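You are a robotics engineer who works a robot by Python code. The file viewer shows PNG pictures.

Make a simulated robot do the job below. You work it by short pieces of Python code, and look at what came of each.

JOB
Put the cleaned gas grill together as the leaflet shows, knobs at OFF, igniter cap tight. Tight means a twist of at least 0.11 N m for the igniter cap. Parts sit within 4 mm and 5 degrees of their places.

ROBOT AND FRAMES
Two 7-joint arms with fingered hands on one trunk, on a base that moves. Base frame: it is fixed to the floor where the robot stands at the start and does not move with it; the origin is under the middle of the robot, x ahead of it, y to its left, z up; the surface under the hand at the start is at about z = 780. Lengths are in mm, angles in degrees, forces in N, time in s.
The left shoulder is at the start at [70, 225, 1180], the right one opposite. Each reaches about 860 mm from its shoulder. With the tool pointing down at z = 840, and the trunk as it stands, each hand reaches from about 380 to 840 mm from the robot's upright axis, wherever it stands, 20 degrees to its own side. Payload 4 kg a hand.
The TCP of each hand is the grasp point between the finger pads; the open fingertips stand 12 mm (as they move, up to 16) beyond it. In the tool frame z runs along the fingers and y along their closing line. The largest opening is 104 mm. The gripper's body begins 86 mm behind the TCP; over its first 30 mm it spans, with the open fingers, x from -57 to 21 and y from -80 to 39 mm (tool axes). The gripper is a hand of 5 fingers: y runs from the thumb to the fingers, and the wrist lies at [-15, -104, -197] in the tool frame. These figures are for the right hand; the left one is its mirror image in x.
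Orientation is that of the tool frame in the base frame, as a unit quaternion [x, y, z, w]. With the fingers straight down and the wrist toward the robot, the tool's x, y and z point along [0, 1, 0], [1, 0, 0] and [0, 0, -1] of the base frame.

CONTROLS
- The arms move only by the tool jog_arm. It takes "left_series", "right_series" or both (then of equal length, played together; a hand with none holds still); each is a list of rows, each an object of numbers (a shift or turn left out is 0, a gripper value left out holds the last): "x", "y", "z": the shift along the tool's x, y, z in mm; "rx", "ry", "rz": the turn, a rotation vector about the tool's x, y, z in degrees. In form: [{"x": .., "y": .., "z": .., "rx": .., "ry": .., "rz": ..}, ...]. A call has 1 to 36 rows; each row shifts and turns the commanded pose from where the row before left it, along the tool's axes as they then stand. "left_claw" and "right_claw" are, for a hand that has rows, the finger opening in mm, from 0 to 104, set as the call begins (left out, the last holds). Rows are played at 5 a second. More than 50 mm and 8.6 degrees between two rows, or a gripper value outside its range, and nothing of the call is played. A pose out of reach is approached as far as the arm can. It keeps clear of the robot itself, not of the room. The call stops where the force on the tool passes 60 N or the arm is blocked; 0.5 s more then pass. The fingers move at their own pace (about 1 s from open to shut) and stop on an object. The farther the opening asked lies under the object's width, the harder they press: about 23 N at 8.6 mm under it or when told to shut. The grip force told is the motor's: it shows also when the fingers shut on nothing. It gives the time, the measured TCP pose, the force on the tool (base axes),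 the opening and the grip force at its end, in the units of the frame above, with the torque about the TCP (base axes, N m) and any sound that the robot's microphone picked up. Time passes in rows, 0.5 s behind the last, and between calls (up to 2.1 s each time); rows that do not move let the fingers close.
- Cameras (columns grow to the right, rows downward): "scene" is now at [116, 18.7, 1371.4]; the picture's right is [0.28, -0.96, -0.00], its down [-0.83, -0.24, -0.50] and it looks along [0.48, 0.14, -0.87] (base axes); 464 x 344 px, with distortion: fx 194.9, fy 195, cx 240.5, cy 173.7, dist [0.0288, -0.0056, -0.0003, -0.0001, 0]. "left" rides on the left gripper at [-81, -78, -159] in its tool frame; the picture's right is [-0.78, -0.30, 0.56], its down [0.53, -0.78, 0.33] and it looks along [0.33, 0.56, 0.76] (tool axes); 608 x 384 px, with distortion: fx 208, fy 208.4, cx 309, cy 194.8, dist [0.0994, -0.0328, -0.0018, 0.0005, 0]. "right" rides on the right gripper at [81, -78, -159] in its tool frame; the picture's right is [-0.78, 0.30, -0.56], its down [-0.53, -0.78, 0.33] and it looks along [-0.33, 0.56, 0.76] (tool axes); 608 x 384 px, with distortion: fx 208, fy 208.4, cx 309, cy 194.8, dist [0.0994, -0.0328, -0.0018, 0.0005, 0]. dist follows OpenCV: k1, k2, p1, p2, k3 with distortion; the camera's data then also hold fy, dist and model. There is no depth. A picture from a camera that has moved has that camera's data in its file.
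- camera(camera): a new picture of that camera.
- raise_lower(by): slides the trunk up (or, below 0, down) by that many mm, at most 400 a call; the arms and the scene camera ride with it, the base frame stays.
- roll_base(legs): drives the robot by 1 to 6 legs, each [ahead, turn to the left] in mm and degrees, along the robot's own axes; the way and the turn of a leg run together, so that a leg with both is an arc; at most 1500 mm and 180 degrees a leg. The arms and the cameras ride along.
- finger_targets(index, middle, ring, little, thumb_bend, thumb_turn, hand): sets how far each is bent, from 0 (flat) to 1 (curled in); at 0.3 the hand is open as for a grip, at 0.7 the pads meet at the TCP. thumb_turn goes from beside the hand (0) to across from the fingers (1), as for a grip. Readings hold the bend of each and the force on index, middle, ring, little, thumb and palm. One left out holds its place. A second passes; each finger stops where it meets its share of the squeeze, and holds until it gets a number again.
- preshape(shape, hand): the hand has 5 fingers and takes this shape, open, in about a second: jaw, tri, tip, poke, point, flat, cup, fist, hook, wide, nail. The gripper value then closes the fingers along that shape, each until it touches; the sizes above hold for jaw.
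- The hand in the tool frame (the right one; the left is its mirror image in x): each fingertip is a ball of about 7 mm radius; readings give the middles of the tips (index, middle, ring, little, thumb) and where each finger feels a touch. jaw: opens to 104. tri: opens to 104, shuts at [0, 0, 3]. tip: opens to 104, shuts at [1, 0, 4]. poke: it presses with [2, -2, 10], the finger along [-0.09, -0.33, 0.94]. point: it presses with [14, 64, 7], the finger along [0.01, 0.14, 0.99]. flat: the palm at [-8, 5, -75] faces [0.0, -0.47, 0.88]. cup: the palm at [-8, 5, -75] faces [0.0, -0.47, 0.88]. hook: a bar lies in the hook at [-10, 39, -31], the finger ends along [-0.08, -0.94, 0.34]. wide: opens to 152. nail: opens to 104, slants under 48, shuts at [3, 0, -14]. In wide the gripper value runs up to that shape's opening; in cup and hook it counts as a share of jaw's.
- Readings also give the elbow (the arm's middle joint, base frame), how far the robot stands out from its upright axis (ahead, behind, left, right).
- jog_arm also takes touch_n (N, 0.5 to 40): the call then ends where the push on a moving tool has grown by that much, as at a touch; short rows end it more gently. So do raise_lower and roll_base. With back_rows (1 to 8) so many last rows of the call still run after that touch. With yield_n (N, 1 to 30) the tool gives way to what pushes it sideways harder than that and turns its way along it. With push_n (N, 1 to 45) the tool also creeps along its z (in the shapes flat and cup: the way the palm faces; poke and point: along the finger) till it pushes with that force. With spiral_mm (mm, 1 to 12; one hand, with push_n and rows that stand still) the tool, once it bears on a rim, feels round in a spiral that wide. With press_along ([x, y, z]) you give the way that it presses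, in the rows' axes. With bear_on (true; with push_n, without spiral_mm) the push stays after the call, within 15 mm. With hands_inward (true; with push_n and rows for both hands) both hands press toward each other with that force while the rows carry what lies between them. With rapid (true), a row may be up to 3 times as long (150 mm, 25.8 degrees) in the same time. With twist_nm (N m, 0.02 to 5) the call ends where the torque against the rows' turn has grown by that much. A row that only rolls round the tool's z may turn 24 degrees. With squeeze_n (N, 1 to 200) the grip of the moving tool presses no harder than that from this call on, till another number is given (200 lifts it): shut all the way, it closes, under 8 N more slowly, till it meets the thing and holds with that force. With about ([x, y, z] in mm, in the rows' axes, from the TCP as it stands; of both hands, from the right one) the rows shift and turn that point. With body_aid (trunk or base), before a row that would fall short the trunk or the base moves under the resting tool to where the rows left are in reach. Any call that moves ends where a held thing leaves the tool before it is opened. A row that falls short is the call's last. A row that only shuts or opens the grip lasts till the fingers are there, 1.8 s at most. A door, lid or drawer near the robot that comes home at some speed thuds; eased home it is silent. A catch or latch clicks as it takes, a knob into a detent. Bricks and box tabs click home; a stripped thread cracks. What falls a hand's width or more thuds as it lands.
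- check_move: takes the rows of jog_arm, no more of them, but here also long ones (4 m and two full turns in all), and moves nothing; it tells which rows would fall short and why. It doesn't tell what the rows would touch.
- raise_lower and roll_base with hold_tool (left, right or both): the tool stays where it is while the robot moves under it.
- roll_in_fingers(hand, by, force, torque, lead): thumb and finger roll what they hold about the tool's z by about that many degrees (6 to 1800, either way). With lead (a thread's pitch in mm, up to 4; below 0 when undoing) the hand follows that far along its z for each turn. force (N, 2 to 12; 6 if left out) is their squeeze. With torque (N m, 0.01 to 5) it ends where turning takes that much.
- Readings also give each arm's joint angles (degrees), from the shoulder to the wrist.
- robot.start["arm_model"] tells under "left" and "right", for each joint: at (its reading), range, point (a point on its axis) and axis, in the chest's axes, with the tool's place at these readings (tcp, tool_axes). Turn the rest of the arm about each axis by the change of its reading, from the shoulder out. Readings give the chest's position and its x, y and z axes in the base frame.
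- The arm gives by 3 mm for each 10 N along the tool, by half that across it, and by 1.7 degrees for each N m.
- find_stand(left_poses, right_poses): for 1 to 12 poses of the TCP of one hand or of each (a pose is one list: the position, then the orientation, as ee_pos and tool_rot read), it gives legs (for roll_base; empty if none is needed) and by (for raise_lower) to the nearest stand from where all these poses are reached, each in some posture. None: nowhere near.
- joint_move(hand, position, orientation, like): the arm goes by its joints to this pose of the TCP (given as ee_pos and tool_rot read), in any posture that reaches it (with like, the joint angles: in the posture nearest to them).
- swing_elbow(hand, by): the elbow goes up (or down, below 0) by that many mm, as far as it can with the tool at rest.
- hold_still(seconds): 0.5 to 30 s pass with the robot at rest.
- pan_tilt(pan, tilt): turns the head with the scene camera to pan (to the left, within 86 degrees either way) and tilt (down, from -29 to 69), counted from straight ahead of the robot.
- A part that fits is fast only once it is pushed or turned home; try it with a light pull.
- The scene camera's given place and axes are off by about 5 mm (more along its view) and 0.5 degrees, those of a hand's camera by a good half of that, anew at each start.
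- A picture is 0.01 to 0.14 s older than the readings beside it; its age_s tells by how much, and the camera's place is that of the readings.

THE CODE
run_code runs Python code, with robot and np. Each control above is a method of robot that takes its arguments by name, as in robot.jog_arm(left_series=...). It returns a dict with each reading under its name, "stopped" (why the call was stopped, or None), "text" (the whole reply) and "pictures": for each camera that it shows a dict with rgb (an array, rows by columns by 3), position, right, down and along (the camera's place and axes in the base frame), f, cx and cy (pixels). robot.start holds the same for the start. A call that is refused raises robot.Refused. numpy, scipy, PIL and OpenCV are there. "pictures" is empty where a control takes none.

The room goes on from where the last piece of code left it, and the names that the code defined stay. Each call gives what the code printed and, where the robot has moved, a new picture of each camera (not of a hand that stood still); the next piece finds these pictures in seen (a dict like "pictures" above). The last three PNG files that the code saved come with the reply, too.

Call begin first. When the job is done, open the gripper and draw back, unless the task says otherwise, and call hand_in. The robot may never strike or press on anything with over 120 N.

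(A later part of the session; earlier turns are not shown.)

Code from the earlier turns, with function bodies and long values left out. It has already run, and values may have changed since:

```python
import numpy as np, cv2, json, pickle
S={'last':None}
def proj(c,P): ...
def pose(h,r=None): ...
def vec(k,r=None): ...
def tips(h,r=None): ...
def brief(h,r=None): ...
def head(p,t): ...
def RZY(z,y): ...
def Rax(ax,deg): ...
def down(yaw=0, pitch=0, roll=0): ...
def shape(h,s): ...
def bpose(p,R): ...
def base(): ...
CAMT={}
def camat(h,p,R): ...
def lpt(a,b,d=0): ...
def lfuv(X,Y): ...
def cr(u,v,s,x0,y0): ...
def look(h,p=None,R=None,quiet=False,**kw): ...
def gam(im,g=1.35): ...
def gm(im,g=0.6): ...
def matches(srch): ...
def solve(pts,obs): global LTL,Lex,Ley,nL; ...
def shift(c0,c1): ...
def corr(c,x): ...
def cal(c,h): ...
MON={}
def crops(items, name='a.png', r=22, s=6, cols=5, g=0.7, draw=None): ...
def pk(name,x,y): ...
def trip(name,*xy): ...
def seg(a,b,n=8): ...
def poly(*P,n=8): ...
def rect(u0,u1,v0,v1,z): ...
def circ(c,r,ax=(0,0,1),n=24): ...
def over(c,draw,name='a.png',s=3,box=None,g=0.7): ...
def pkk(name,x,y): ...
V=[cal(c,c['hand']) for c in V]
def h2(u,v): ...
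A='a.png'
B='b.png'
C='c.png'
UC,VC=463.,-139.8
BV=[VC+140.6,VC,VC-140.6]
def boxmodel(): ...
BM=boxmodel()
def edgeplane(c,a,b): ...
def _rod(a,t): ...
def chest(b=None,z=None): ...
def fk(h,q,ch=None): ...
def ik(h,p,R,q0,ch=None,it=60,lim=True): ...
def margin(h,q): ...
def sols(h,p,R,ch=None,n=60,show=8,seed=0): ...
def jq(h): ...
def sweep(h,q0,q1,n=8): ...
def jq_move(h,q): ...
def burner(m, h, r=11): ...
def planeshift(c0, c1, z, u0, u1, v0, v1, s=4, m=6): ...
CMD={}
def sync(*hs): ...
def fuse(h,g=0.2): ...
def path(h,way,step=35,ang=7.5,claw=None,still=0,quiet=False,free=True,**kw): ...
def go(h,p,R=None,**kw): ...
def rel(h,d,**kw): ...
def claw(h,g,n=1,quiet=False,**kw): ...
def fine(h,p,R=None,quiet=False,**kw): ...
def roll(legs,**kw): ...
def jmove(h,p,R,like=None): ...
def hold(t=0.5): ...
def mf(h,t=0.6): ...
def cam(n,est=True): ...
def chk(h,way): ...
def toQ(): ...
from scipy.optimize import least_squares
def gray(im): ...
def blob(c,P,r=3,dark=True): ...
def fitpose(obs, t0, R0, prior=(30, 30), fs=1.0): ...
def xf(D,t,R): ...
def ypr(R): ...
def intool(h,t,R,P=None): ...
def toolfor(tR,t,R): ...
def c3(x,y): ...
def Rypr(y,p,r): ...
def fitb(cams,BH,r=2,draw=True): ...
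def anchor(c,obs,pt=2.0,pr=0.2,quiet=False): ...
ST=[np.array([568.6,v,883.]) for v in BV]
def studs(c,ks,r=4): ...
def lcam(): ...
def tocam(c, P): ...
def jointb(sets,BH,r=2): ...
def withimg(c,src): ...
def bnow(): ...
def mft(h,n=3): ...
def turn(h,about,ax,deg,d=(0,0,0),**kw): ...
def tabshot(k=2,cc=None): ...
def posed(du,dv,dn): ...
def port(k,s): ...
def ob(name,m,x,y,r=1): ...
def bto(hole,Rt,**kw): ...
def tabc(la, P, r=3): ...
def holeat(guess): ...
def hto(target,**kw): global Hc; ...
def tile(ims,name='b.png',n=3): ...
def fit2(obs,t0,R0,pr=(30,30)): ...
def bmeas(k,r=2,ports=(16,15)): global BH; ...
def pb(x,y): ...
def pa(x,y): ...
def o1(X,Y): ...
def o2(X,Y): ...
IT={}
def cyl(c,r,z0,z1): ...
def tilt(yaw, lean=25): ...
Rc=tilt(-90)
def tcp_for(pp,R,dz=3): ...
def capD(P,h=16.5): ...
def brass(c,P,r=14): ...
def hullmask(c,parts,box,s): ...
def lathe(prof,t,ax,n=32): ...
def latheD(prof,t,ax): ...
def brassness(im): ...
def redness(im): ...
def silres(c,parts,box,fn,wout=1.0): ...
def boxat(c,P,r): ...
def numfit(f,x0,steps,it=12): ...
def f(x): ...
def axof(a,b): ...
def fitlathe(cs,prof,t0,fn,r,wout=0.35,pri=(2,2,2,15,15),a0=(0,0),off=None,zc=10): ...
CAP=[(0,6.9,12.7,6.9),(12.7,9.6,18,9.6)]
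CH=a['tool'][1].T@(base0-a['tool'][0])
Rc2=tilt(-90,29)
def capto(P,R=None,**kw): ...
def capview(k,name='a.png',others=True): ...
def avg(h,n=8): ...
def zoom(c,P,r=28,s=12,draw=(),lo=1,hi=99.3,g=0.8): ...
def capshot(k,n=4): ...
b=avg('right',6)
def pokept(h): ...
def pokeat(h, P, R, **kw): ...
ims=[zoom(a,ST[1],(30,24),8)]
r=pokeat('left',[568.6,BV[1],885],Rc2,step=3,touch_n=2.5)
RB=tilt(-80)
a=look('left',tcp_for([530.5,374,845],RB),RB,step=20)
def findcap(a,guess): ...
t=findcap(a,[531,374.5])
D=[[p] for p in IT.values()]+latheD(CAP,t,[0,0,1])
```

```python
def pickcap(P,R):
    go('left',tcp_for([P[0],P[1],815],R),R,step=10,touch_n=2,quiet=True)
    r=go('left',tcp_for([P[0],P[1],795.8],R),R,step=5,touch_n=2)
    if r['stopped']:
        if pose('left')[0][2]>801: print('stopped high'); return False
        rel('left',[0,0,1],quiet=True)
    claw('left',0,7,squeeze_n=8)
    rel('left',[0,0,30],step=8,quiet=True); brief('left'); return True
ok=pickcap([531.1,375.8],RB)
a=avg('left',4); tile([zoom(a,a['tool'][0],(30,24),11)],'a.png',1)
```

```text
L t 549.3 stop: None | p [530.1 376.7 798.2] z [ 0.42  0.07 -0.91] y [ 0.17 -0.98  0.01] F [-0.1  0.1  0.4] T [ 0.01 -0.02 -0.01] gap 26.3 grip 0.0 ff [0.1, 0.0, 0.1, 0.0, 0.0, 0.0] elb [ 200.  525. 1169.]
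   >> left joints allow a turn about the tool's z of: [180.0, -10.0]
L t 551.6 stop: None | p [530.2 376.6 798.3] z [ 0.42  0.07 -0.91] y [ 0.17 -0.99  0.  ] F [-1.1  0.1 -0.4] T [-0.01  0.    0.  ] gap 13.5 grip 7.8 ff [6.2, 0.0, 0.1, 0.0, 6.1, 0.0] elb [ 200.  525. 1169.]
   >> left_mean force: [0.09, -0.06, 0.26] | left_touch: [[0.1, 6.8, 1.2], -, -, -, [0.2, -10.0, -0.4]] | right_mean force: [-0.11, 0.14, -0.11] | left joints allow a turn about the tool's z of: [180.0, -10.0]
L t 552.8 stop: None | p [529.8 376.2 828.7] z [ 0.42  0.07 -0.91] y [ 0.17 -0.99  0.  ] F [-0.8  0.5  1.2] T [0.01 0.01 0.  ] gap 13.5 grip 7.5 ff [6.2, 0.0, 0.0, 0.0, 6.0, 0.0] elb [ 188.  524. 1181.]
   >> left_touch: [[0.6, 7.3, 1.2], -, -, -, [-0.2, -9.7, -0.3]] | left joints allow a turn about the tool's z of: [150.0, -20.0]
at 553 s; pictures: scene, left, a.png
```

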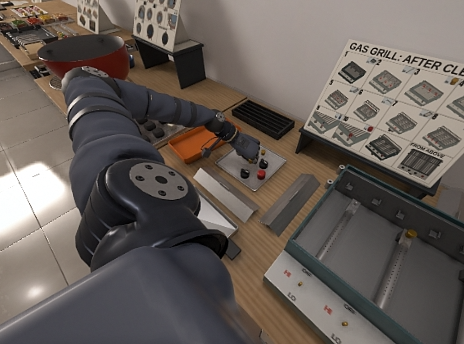

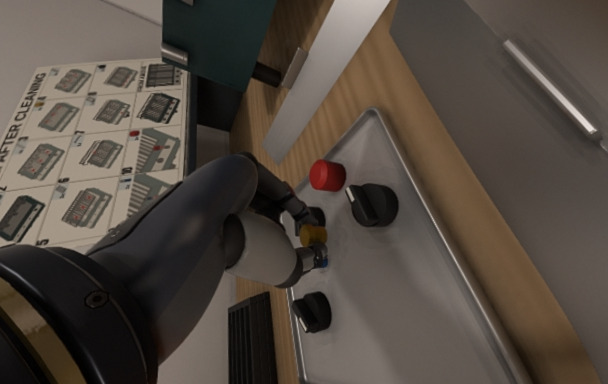

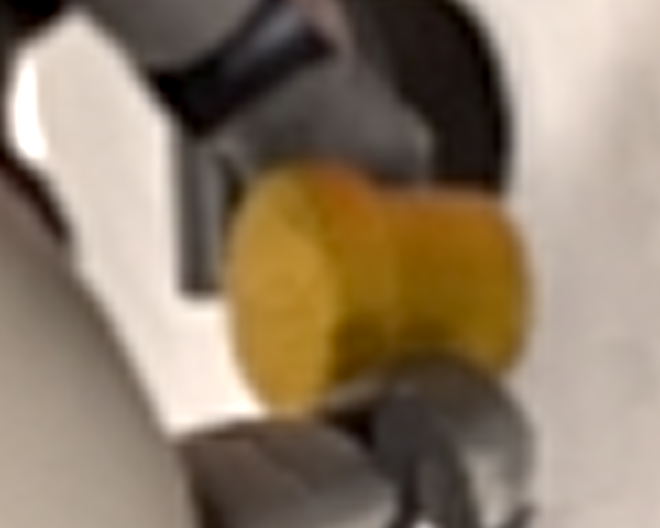

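```python
go('right',[600,-430,1080],down(30,30),quiet=True,step=20); brief('right')
Rc2=tilt(-90,28)
path('left',[([520,370,1000],RB),([520,100,1030],Rc2),([555,-200,1020],Rc2)],quiet=True); print(jq('left'),vec('left_elbow'))
capto([566,BV[2],960],quiet=True,step=15); capto([568.6,BV[2],890],step=8,touch_n=2)
a=avg('left',6); tb=a['tool'][0]+a['tool'][1]@CH
tile([zoom(a,ST[2]+[0,0,5],(30,24),14,[seg(ST[2]-[0,0,11],ST[2],2),[tb]])],'a.png',1)
```

```text
R t 554.7 stop: None | p [ 598.  -432.8 1081.3] z [ 0.43  0.26 -0.86] y [0.75 0.44 0.5 ] F [ 1.   0.5 -0.3] T [0.01 0.04 0.02] gap 33.0 grip 0.1 ff [0.1, 0.1, 0.1, 0.1, 0.1, 0.0] elb [ 154. -520. 1090.]
   >> left_touch: [[-0.1, 7.4, 0.6], -, -, -, [0.3, -9.7, 0.1]] | right joints allow a turn about the tool's z of: [200.0, -70.0]
[ 76.5  14.9 -69.6  92.5  56.  -66.9 -12.4] [ 437.64  199.74 1114.3 ]
L t 564.9 stop: None | p [ 570.1 -281.7  902.2] z [ 0.47  0.   -0.88] y [ 0. -1.  0.] F [ 0.  -0.3  0. ] T [-0.   -0.01 -0.02] gap 13.3 grip 7.9 ff [6.6, 0.1, 0.0, 0.0, 7.0, 0.0] elb [ 410.  124. 1064.]
   >> left_touch: [[0.2, 7.5, 2.5], -, -, -, [0.0, -9.8, 1.4]] | left joints allow a turn about the tool's z of: [50.0, -80.0]
at 565 s; pictures: scene, right, left, a.png
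```

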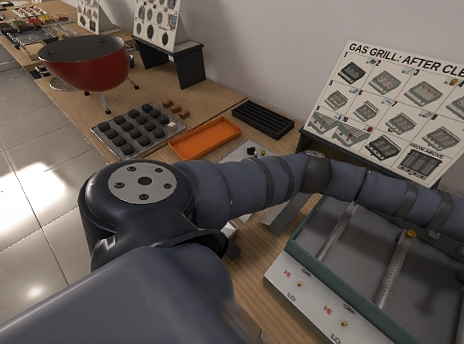

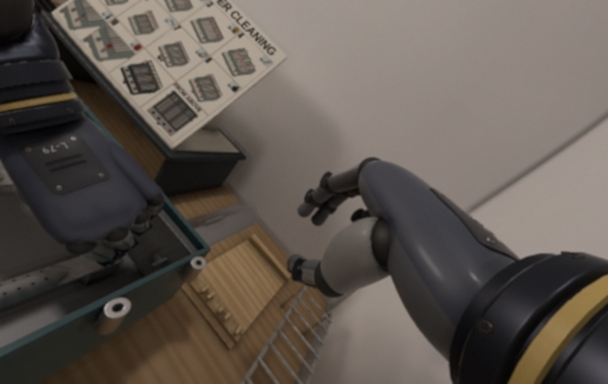

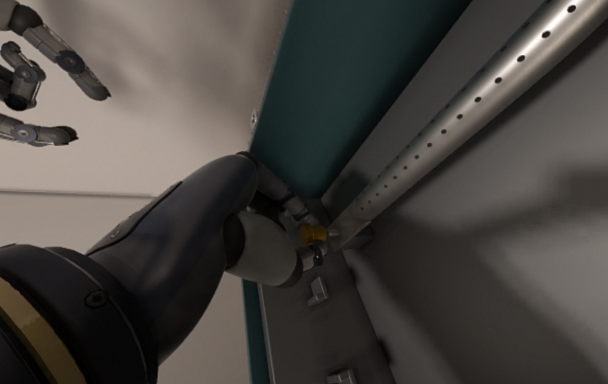

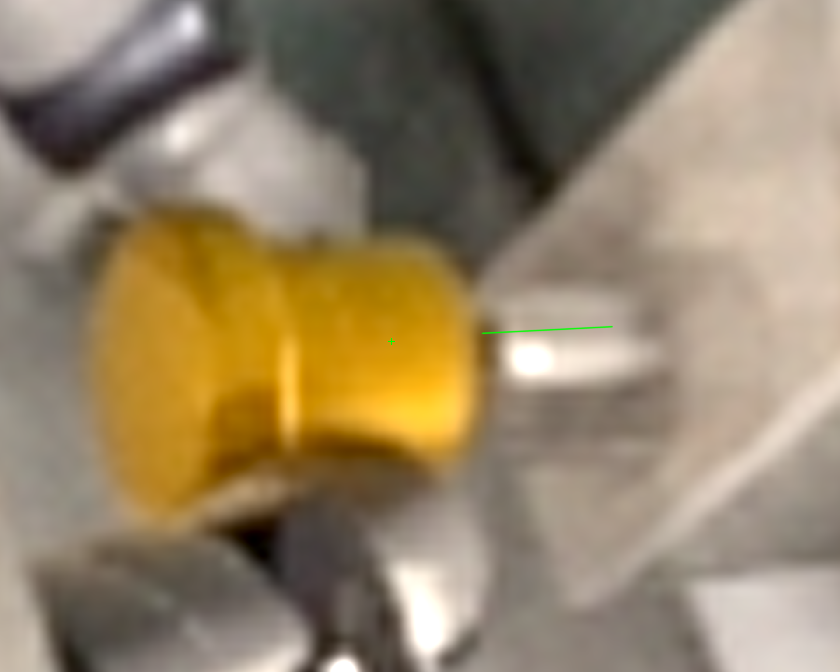

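```python
def lowercap(k,d0):
    ims=[]; rel('left',[d0[0],d0[1],-1],quiet=True,free=False); ims.append(capshot(k,3))
    for i in range(6):
        rel('left',[0,0,-2],quiet=True,free=False); F,T=mft('left',1); ims.append(capshot(k,3))
        if F[2]>2.5: break
    tile(ims[-6:]); return F
F=lowercap(2,[-0.4,-0.8])
```

```text
F [-0.22  0.14 -0.42] T [0.   0.02 0.  ] p [ 569.7 -281.8  899.9] cmd [ 568.6 -282.4  899.3]
  F [-0.21  0.02 -0.22] T [-0.02  0.    0.01] p [ 570.2 -281.7  896.1] cmd [ 568.6 -282.4  897.3]
  F [-0.06 -0.21 -0.27] T [ 0.01 -0.02 -0.04] p [ 569.3 -282.3  895. ] cmd [ 568.6 -282.4  895.3]
  F [-0.11 -0.82 -0.15] T [-0.01 -0.01  0.01] p [ 569.4 -280.9  892.7] cmd [ 568.6 -282.4  893.3]
  F [-0.06 -0.2  -0.32] T [-0.01 -0.02 -0.01] p [ 570.4 -283.1  891. ] cmd [ 568.6 -282.4  891.3]
  F [ 1.07  0.07 -0.05] T [ 0.01 -0.01 -0.01] p [ 568.8 -282.2  889.4] cmd [ 568.6 -282.4  889.3]
at 572 s; pictures: scene, left, b.png
```

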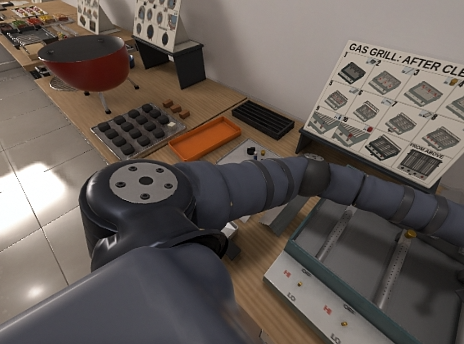

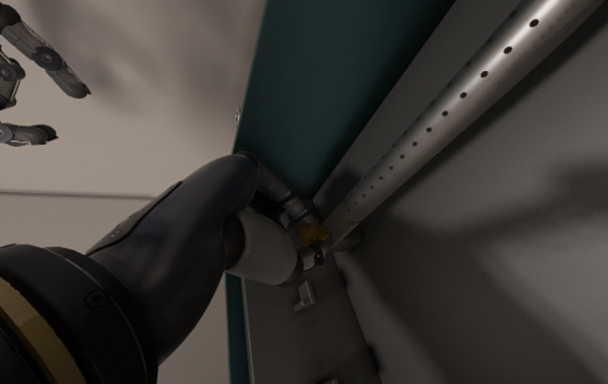

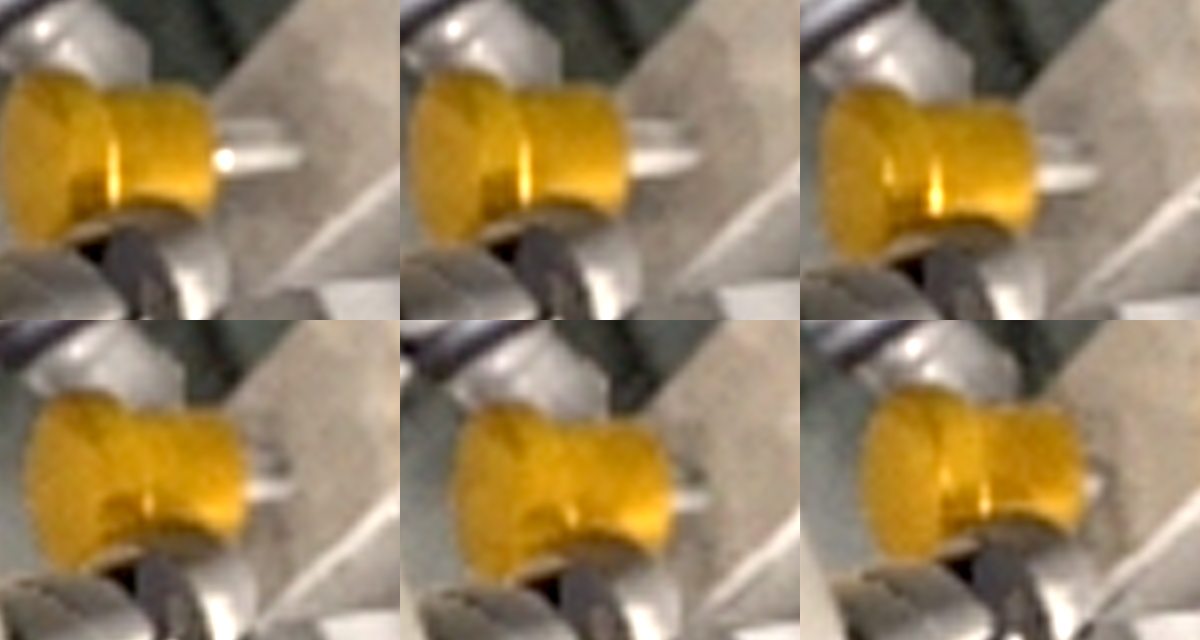

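```python
def heard(): return [l for l in S['last']['text'].split('\n') if l.startswith('heard')]
def presscap(k):
    rel('left',[0.3,0,-1.5],quiet=True,free=False); print(heard())
    claw('left',26,4,quiet=True); print(heard())
    rel('left',[0,0,35],step=8,quiet=True); ims=[zoom(avg('left',4),ST[k],(30,24),8,latheD(CAP,[568.6,BV[k],872],[0,0,1]))]
    shape('left','poke')
    pokeat('left',[568.6,BV[k],900],Rc2,step=10,touch_n=3,quiet=True)
    r=pokeat('left',[568.6,BV[k],884],Rc2,step=3,touch_n=2.5); print(tips('left')[0])
    for i in range(5):
        rel('left',[0,0,-1.2],quiet=True,free=False); h_=heard(); F,T=mft('left',1); print(tips('left')[0].round(1),h_,heard())
        if F[2]>9: break
    rel('left',[0,0,28],step=10,quiet=True)
    ims.append(zoom(avg('left',4),ST[k],(30,24),8,latheD(CAP,[568.6,BV[k],872],[0,0,1]))); tile(ims,n=2)
presscap(2)
```

```text
[]
[]
L t 580.0 stop: stopped in row 7 (left hand): the force on the tool changed by as much as was asked; the commanded pose now lies on the row's line, as far along as the tool got | p [ 569.8 -276.6  902.5] z [ 0.47 -0.   -0.88] y [ 0. -1.  0.] F [0.  0.6 0.4] T [ 0.02 -0.05  0.03] gap 0.0 grip 0.0 ff [0.9, 0.1, 0.0, 0.0, 0.0, 0.0] elb [ 416.  129. 1067.]
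   >> left_touch: [[-4.5, 1.9, 10.4], -, -, -, -] | left joints allow a turn about the tool's z of: [60.0, -80.0] | heard: snap | stopped in row 7 (left hand): the force on the tool changed by as much as was asked; the commanded pose now lies on the row's line, as far along as the tool got
[ 568.   -275.61  898.7 ]
  F [0.04 1.64 2.34] T [ 0.01 -0.   -0.01] p [ 569.1 -276.2  901.9] cmd [ 569.8 -276.6  901.3]
[ 567.9 -274.7  899. ] [] []
  F [-0.13 -0.    0.28] T [-0.   -0.02 -0.01] p [ 570.1 -278.6  899.6] cmd [ 569.8 -276.6  900.1]
[ 568.5 -275.4  897. ] [] []
  F [0.95 3.02 3.73] T [0.   0.01 0.  ] p [ 570.8 -275.1  900.1] cmd [ 569.8 -276.6  898.9]
[ 569.8 -273.3  896.8] [] []
  F [-0.83  4.71  4.49] T [ 0.04 -0.01 -0.02] p [ 571.7 -275.5  900.3] cmd [ 569.8 -276.6  897.7]
[ 570.3 -274.7  897.4] [] []
  F [-0.68  5.39  5.76] T [ 0.02  0.04 -0.04] p [ 571.7 -275.   900.3] cmd [ 569.8 -276.6  896.5]
[ 571.8 -274.   896.1] [] []
at 587 s; pictures: scene, left, b.png
```

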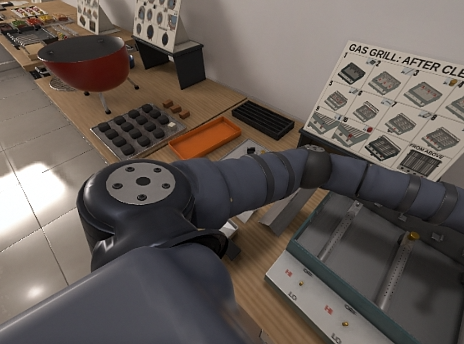

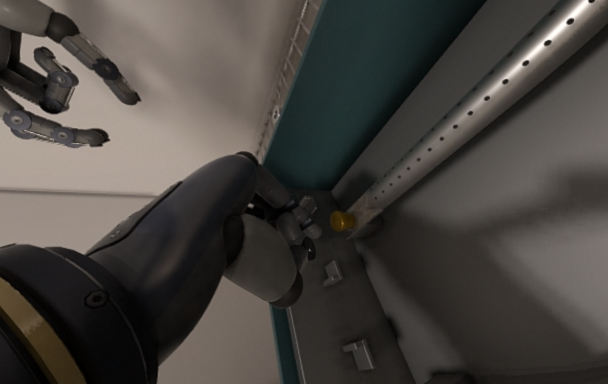

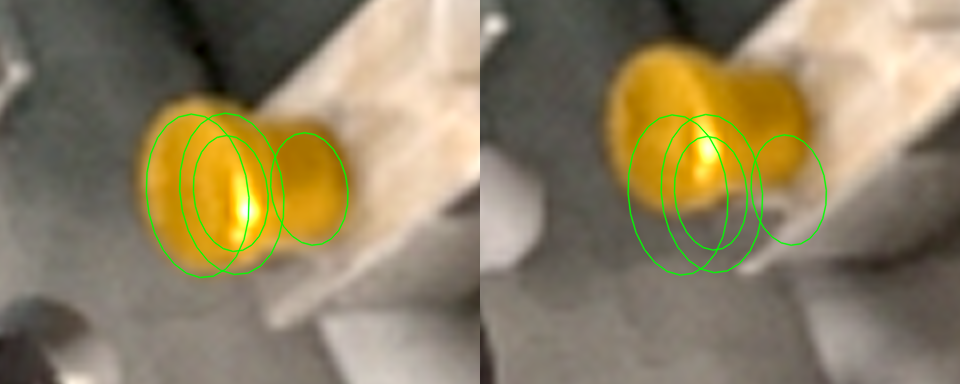

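```python
brief('left'); print(CMD['left'][0])
a=avg('left',3)
over(a,BM+latheD(CAP,[568.6,BV[2],872],[0,0,1]),'a.png',3,(220,0,608,384))
go('left',[545,-200,1030],Rc2,quiet=True,step=20)
path('left',[([520,100,1030],Rc2),([520,300,1000],tilt(-45))],quiet=True)
s=head(12,55); over(s,BM,'b.png',5,(170,90,420,260))
```

```text
L t 586.8 stop: None | p [ 570.  -275.9  923.8] z [ 0.47 -0.   -0.88] y [ 0. -1.  0.] F [ 0.   0.6 -0.4] T [-0.   -0.02 -0.03] gap 0.0 grip 0.1 ff [0.1, 0.1, 0.1, 0.0, 0.0, 0.0] elb [ 418.  127. 1075.]
   >> left joints allow a turn about the tool's z of: [60.0, -80.0]
[ 569.86 -276.46  924.36]
   (resync left [ 1.6 -0.6  5.9] [ 0.1  0.1 -0. ] )
at 594 s; pictures: scene, left, a.png, b.png
```

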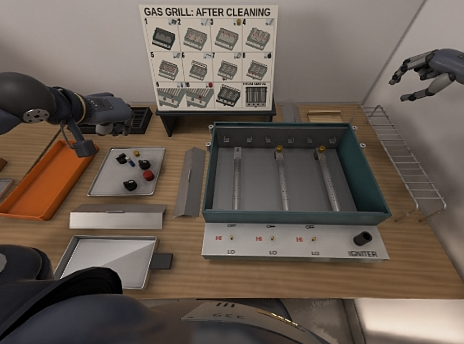

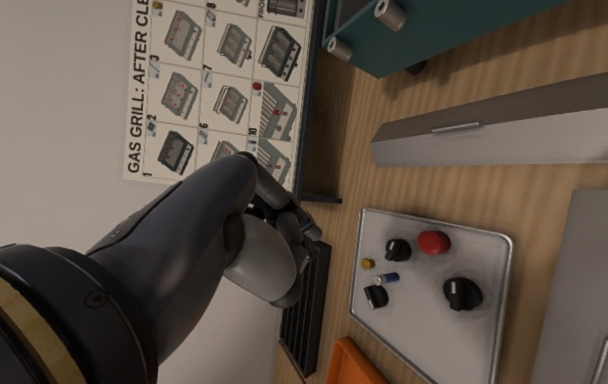

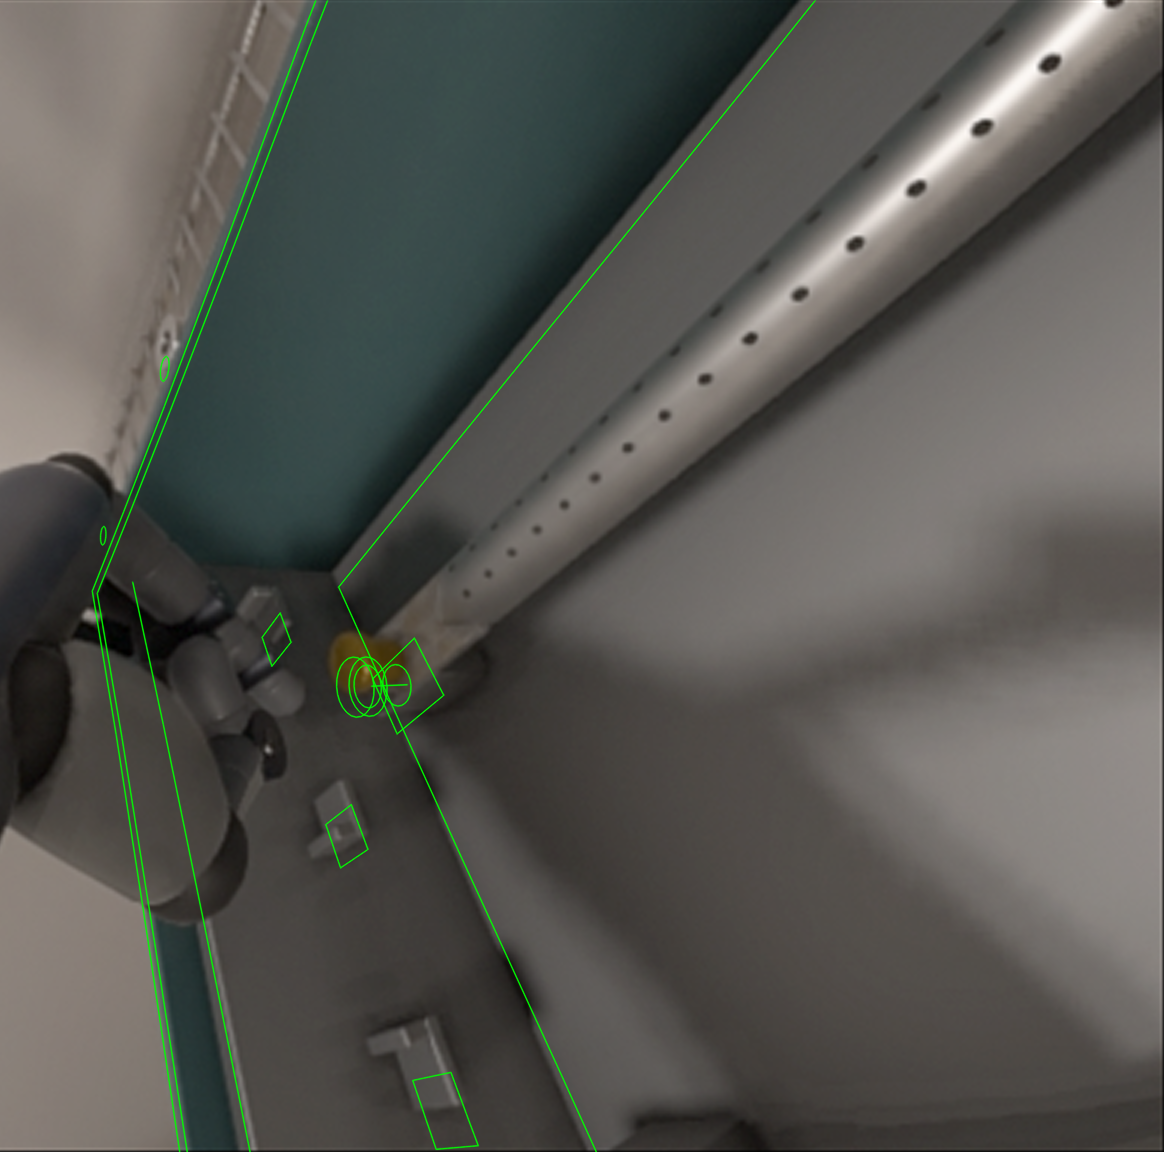

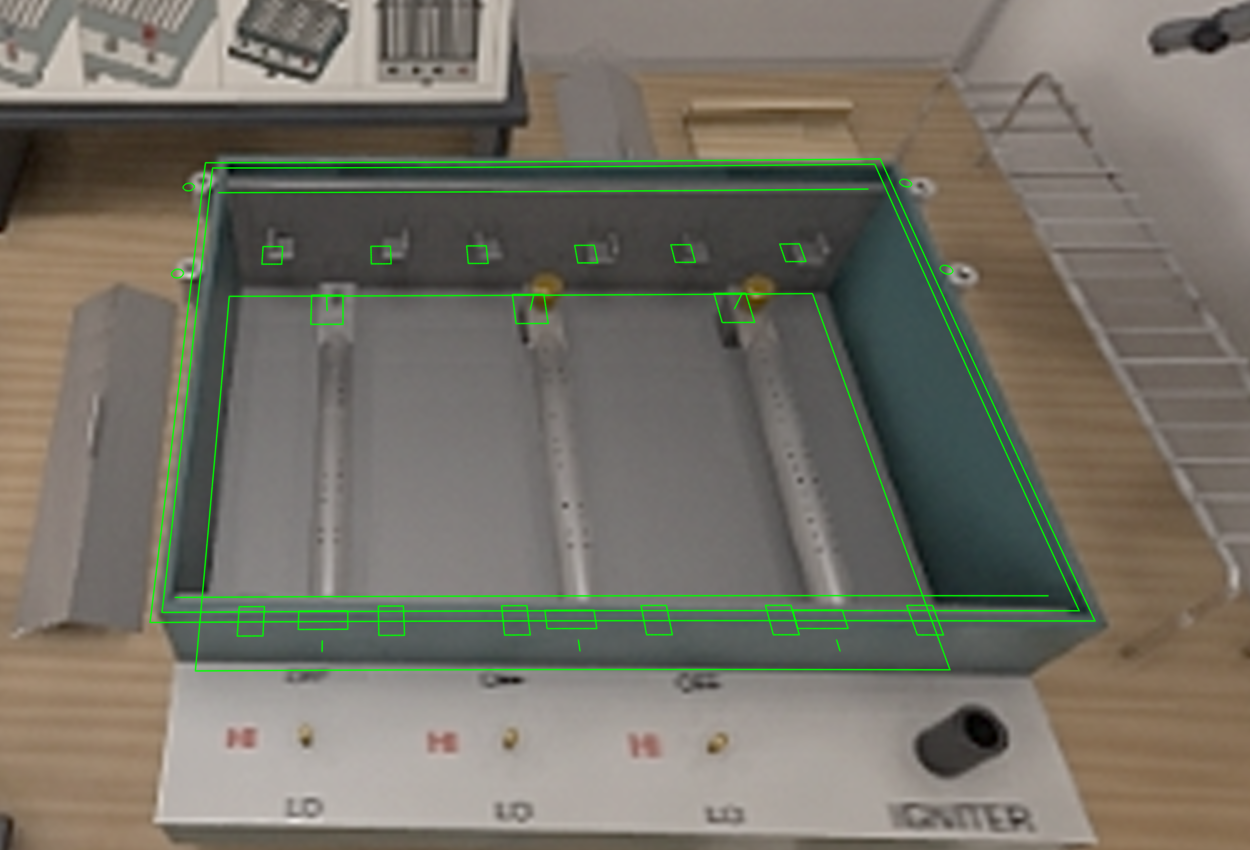

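```python
s=avg('scene',4)
print('leaflet check',proj(s,lpt(210,30)),'tray corner',proj(s,[655,290,790]))
SK=[np.array([u,VC+sg*227,952.3]) for u in (524.1,598.4) for sg in (1,-1)]
l1=look('left',[560,170,1060],down(-60,5)); l2=look('left',[560,-80,1080],down(-70,10))
crops([(c,P+[0,-7,0]) for c in (s,l1,l2) for P in SK+[ST[0]]],'a.png',r=22,s=6,cols=5)
over(s,[[lpt(210,30)],[lpt(210,203)],[lpt(310,116.5)],[[354,-502.5,780]],[[354,-579,780]]]+[[p] for p in IT.values()],'b.png',3)
```

```text
leaflet check [208.95  19.44] tray corner [163.95 148.47]
view 166 left [ 558.8  167.1 1057.9] elbow [ 297.  478. 1146.]
view 167 left [ 558.3  -80.  1076.7] elbow [ 420.  316. 1120.]
at 599 s; pictures: scene, left, a.png, b.png
```

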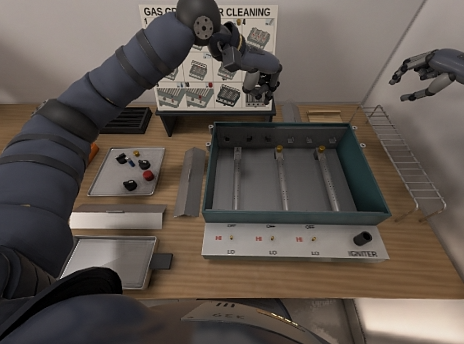

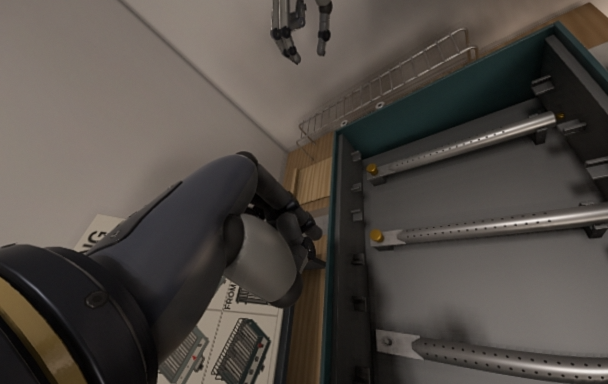

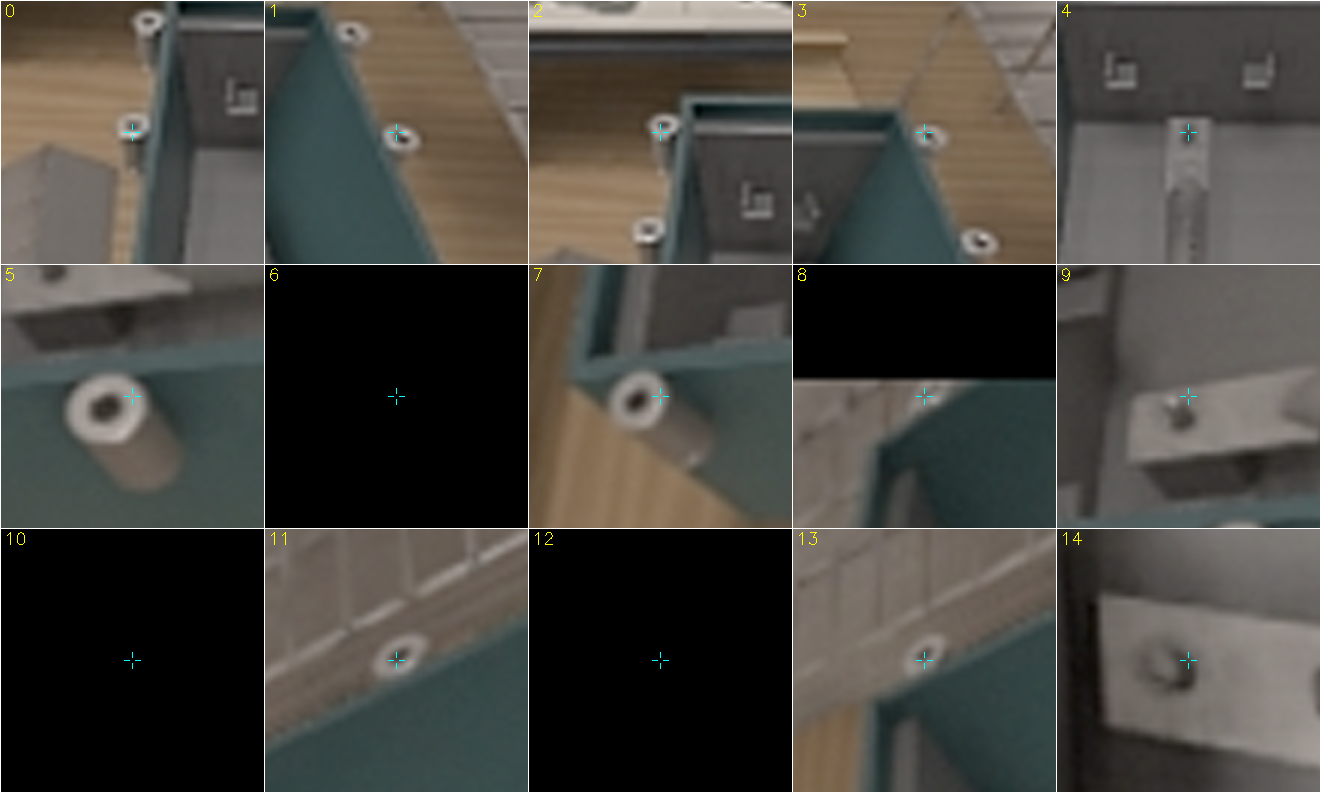

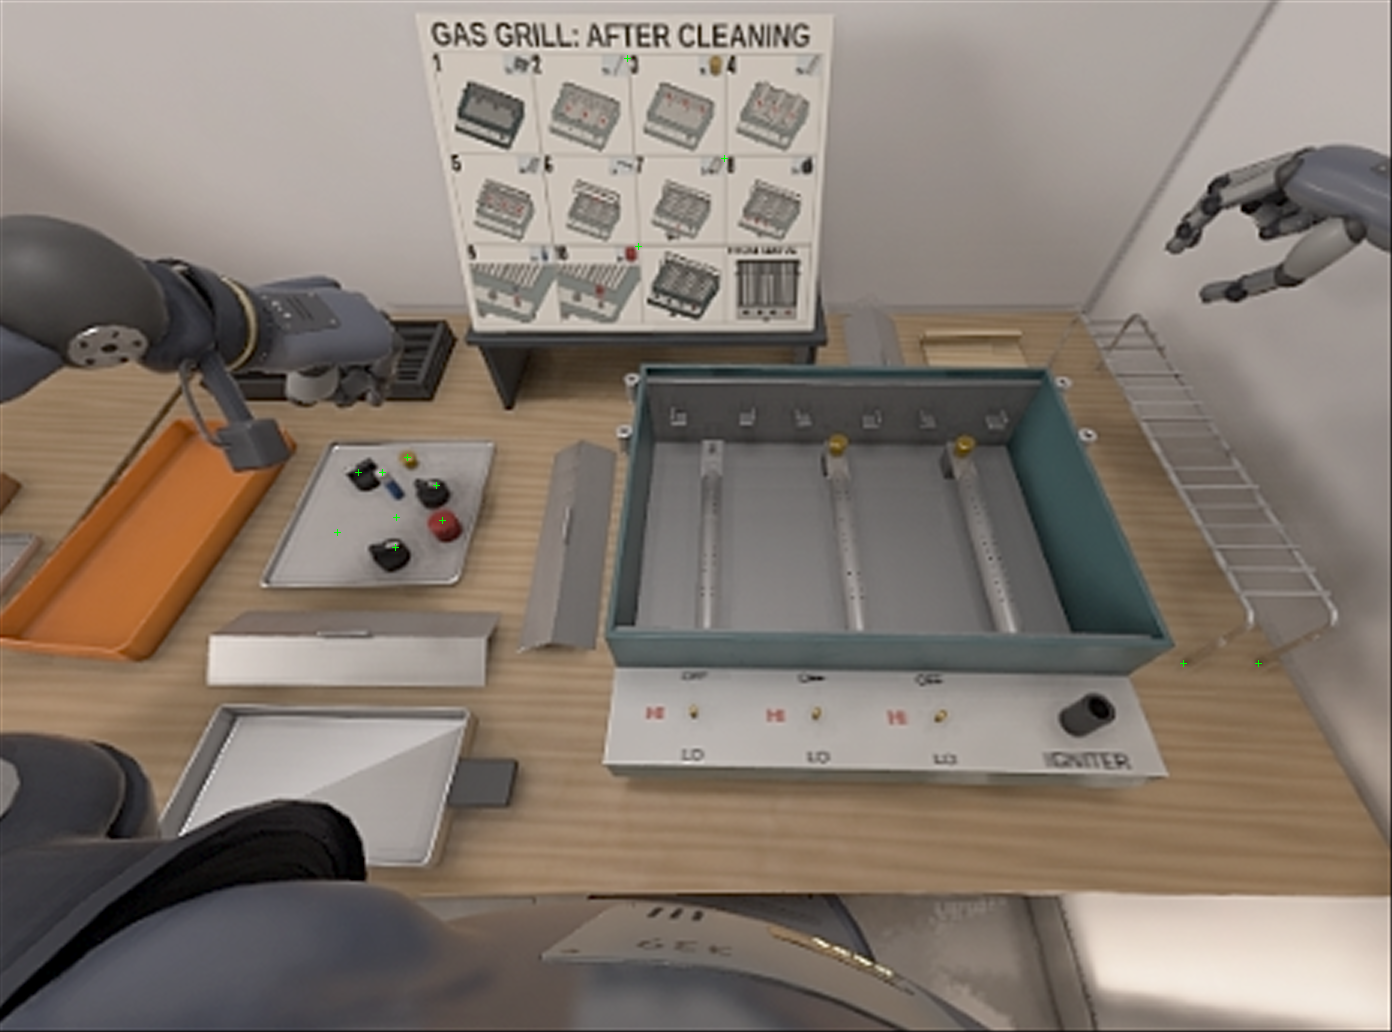

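```python
meta=MON['a.png'][0]; print(len(meta),MON['a.png'][1:])
obs_=[]
pts=[SK[0],SK[1],SK[2],SK[3],ST[0]]
xy=[[(133,127),(401,138),(663,126),(928,136),(1189,134)],[(107,408),None,(635,402),(922,397),(1176,407)],[None,(400,656),None,(924,655),(1165,668)]]
for row in xy:
    for P,q in zip(pts,row):
        if q: c,uv=pk(A,*q); obs_.append((c,P,np.array(uv)))
GC=np.array([463,VC,0.])
def Gx(x,P): 
    return (np.array(P,float)-GC)@Rax([0,0,1],x[2] if x[2]!=0 else 1e-9).T+GC+np.array([x[0],x[1],0])
def f(x): return np.concatenate([proj(c,Gx(x,P))-uv for c,P,uv in obs_])
s=least_squares(f,np.array([0,-7,-0.9]),loss='soft_l1'); print(s.x); print(f(s.x).reshape(-1,2).round(1))
GX=s.x.copy()
def G(P): return Gx(GX,P)
cs=obs_[0][0]; l1=V[166]; l2=V[167]
BM2=[G(L) for L in BM]
over(l1,BM2,B,2); over(l2,BM2,C,2); over(cs,BM2,A,3)
```

```text
15 (264, 5, 22, 6)
[ 2.14 -4.29 -0.86]
[[-0.6 -0.5]
 [-1.3 -0.7]
 [-0.6 -0.2]
 [-0.8 -0.4]
 [-0.5 -1.3]
 [-0.4 -0.3]
 [ 0.9 -0.3]
 [ 0.9 -0.4]
 [-0.4 -0.9]
 [ 0.1  0.9]
 [ 0.5  0.8]
 [ 0.6 -0.7]]
at 599 s; pictures: b.png, c.png, a.png
```

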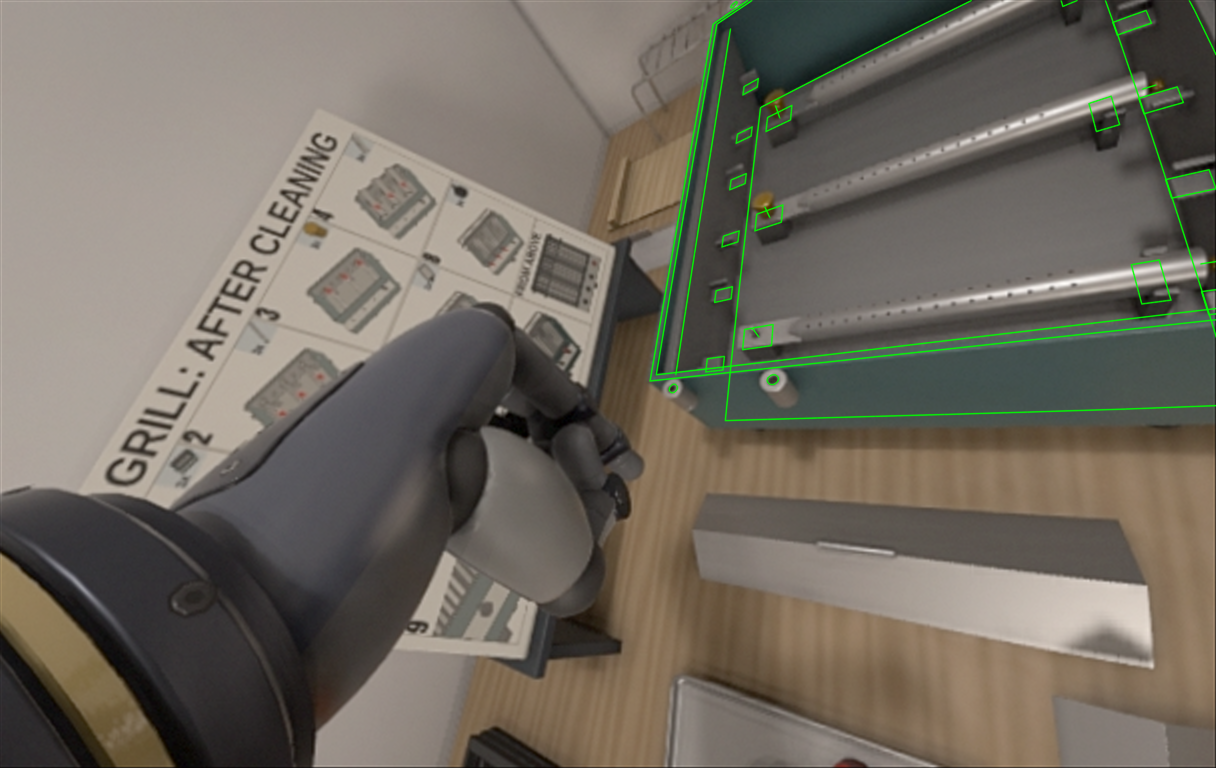

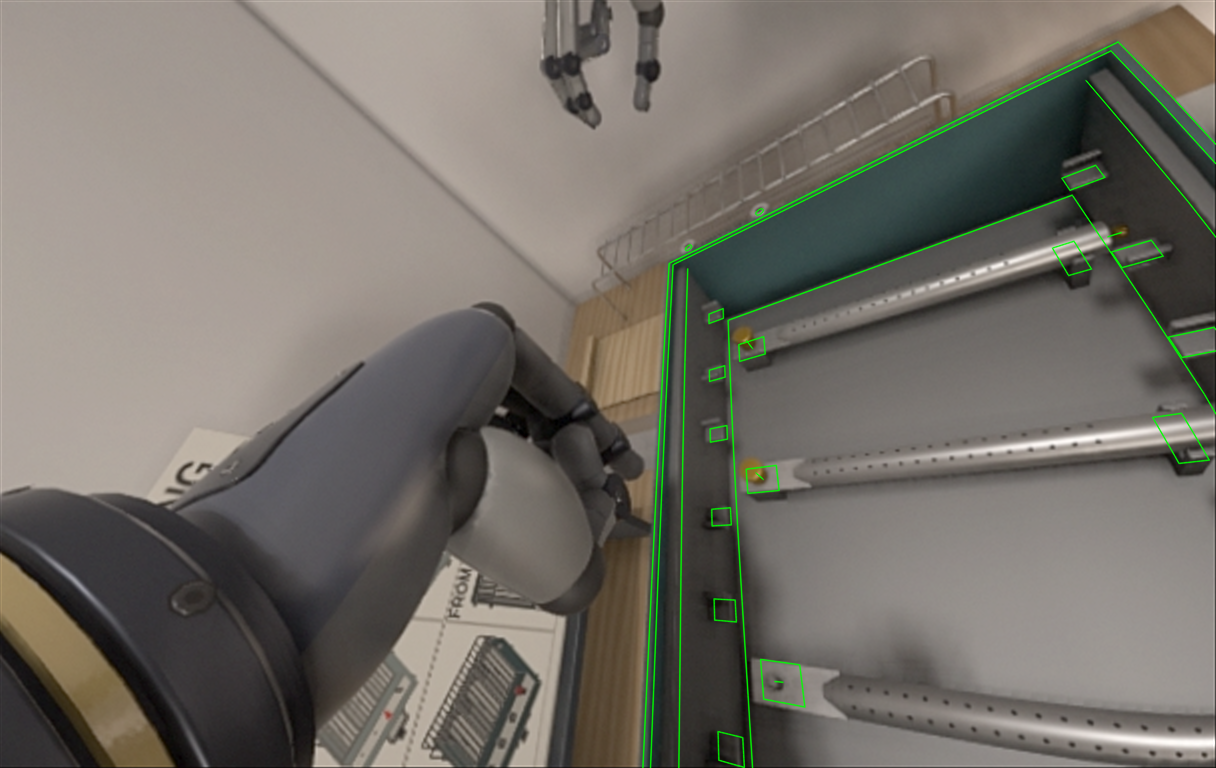

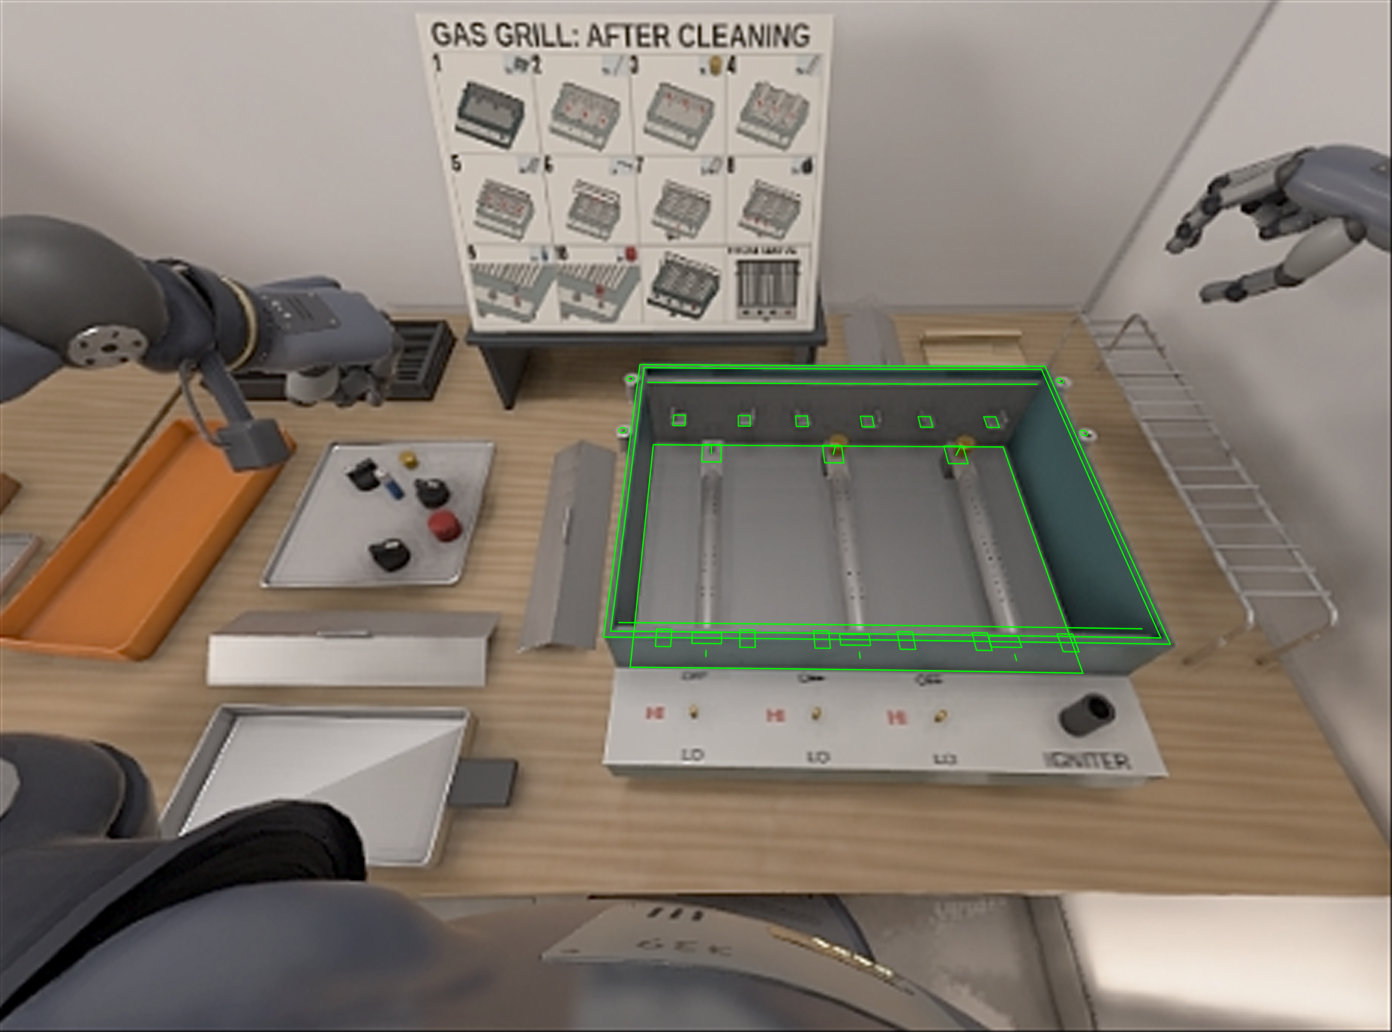

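```python
ST0=[p.copy() for p in ST]; SK0=[p.copy() for p in SK]; BM0=BM
ST=[G(p) for p in ST0]; SK=[G(p) for p in SK0]; BM=BM2
print(ST,SK)
print('CH',CH,'Rc2',Rc2,'CAP',CAP, IT)
brief('left'); print(jq('left'))
```

```text
[array([572.85,  -5.1 , 883.  ]), array([ 570.73, -145.68,  883.  ]), array([ 568.61, -286.26,  883.  ])] [array([529.66,  81.96, 952.3 ]), array([ 522.82, -371.98,  952.3 ]), array([603.95,  80.85, 952.3 ]), array([ 597.11, -373.1 ,  952.3 ])]
CH [-5.96 -1.12 10.82] Rc2 [[ 0.88  0.    0.47]
 [ 0.   -1.    0.  ]
 [ 0.47  0.   -0.88]] CAP [(0, 6.9, 12.7, 6.9), (12.7, 9.6, 18, 9.6)] {'capA': array([627.84, 390.02, 798.2 ]), 'capB': array([532.21, 374.97, 798.02]), 'capC': array([510.5, 436.3, 799. ]), 'bat': array([578.41, 392.24, 828.13]), 'red': array([521.63, 314.03, 807.78]), 'k1': array([485.66, 357.98, 805.75]), 'k2': array([574.53, 335.68, 807.56]), 'k3': array([604.79, 447.01, 794.97])}
L t 599.0 stop: None | p [ 558.3  -80.  1076.7] z [ 0.06 -0.16 -0.98] y [ 0.34 -0.93  0.17] F [ 0.4 -0.1  0.9] T [ 0.    0.01 -0.01] gap 0.0 grip 0.1 ff [0.0, 0.0, 0.0, 0.1, 0.0, 0.0] elb [ 420.  316. 1120.]
   >> left_mean force: [0.44, 0.13, 0.1] | right_mean force: [0.04, -0.2, 0.34]
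[ 75.4  34.7 -56.8  99.6  79.9 -69.1   1.8]
at 599 s; pictures: none, as the robot has not moved
```

```python
shape('left','tip'); claw('left',26,1,quiet=True)
Rp=tilt(25,28)
pH=tcp_for([627.8,390,845],Rp)
print('cam',pH+Rp@CAMT['left'][0],'wrist',pH+Rp@[15,-104,-197])
way=[([560,250,1050],tilt(-40,20)),([600,385,960],Rp),(pH,Rp)]
chk('left',way); sols('left',pH,Rp)
```

```text
cam [620.07 223.8  950.8 ] wrist [ 567.63  272.95 1028.63]
every row is in reach
  q [ 55.  62. -68.  90.  29. -87.  59.] m 28.0 elb [ 317.  447. 1087.] wr [ 567.  273. 1029.]
  q [ 29.   4.  25.  90. -38. -81.  -6.] m 27.0 elb [294. 196. 903.] wr [ 567.  273. 1029.]
  q [  93.   60. -121.   90.   45.  -75.   75.] m 26.0 elb [ 349.  435. 1179.] wr [ 567.  273. 1029.]
  q [  84.   62. -108.   90. -139.   78. -109.] m 25.0 elb [ 340.  443. 1156.] wr [ 567.  273. 1029.]
  q [ 43.  58. -50.  90.  22. -90.  53.] m 25.0 elb [ 306.  439. 1052.] wr [ 567.  273. 1029.]
  q [ 24.  31.  -4.  90. -10. -93.  21.] m 22.0 elb [280. 341. 931.] wr [ 567.  273. 1029.]
  q [101. -11. 134.  90.  72.   4. 143.] m 12.0 elb [ 420.   86. 1229.] wr [ 567.  273. 1029.]
  q [ 102.  -10.  136.   90. -126.   -2.  -21.] m 11.0 elb [ 422.   92. 1235.] wr [ 567.  273. 1029.]
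at 603 s; pictures: scene, left
```

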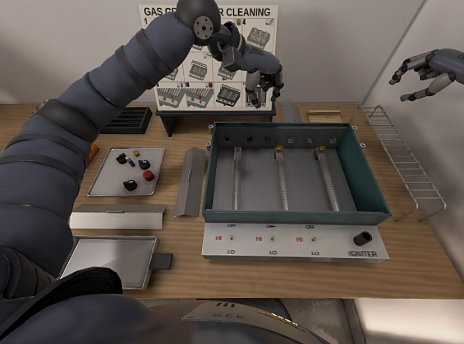

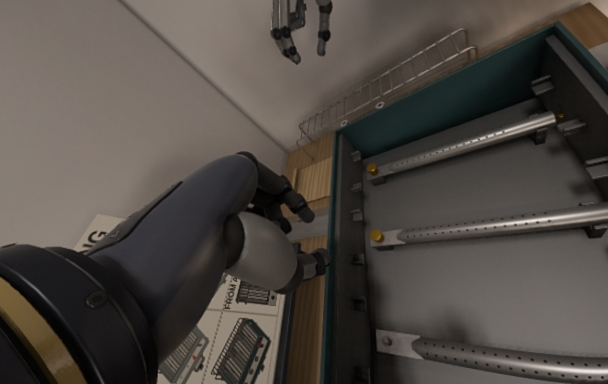

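```python
path('left',way,quiet=True); brief('left'); hold(0.5)
a=avg('left',4); t=findcap(a,[627.8,390])
tile([zoom(a,t+[0,0,9],(60,45),6,latheD(CAP,t,[0,0,1]))],A,1)
```

```text
L t 607.6 stop: None | p [629.3 388.9 843.3] z [-0.2   0.43 -0.88] y [ 0.91  0.41 -0.  ] F [0.2 0.1 0.9] T [ 0.01 -0.04  0.  ] gap 26.2 grip 0.1 ff [0.0, 0.0, 0.0, 0.1, 0.1, 0.1] elb [ 317.  447. 1085.]
   >> left joints allow a turn about the tool's z of: [120.0, -100.0]
base [625.9 391.6 783.3] tilt u,v [-0.  0.] err 4.1
at 608 s; pictures: scene, left, a.png
```

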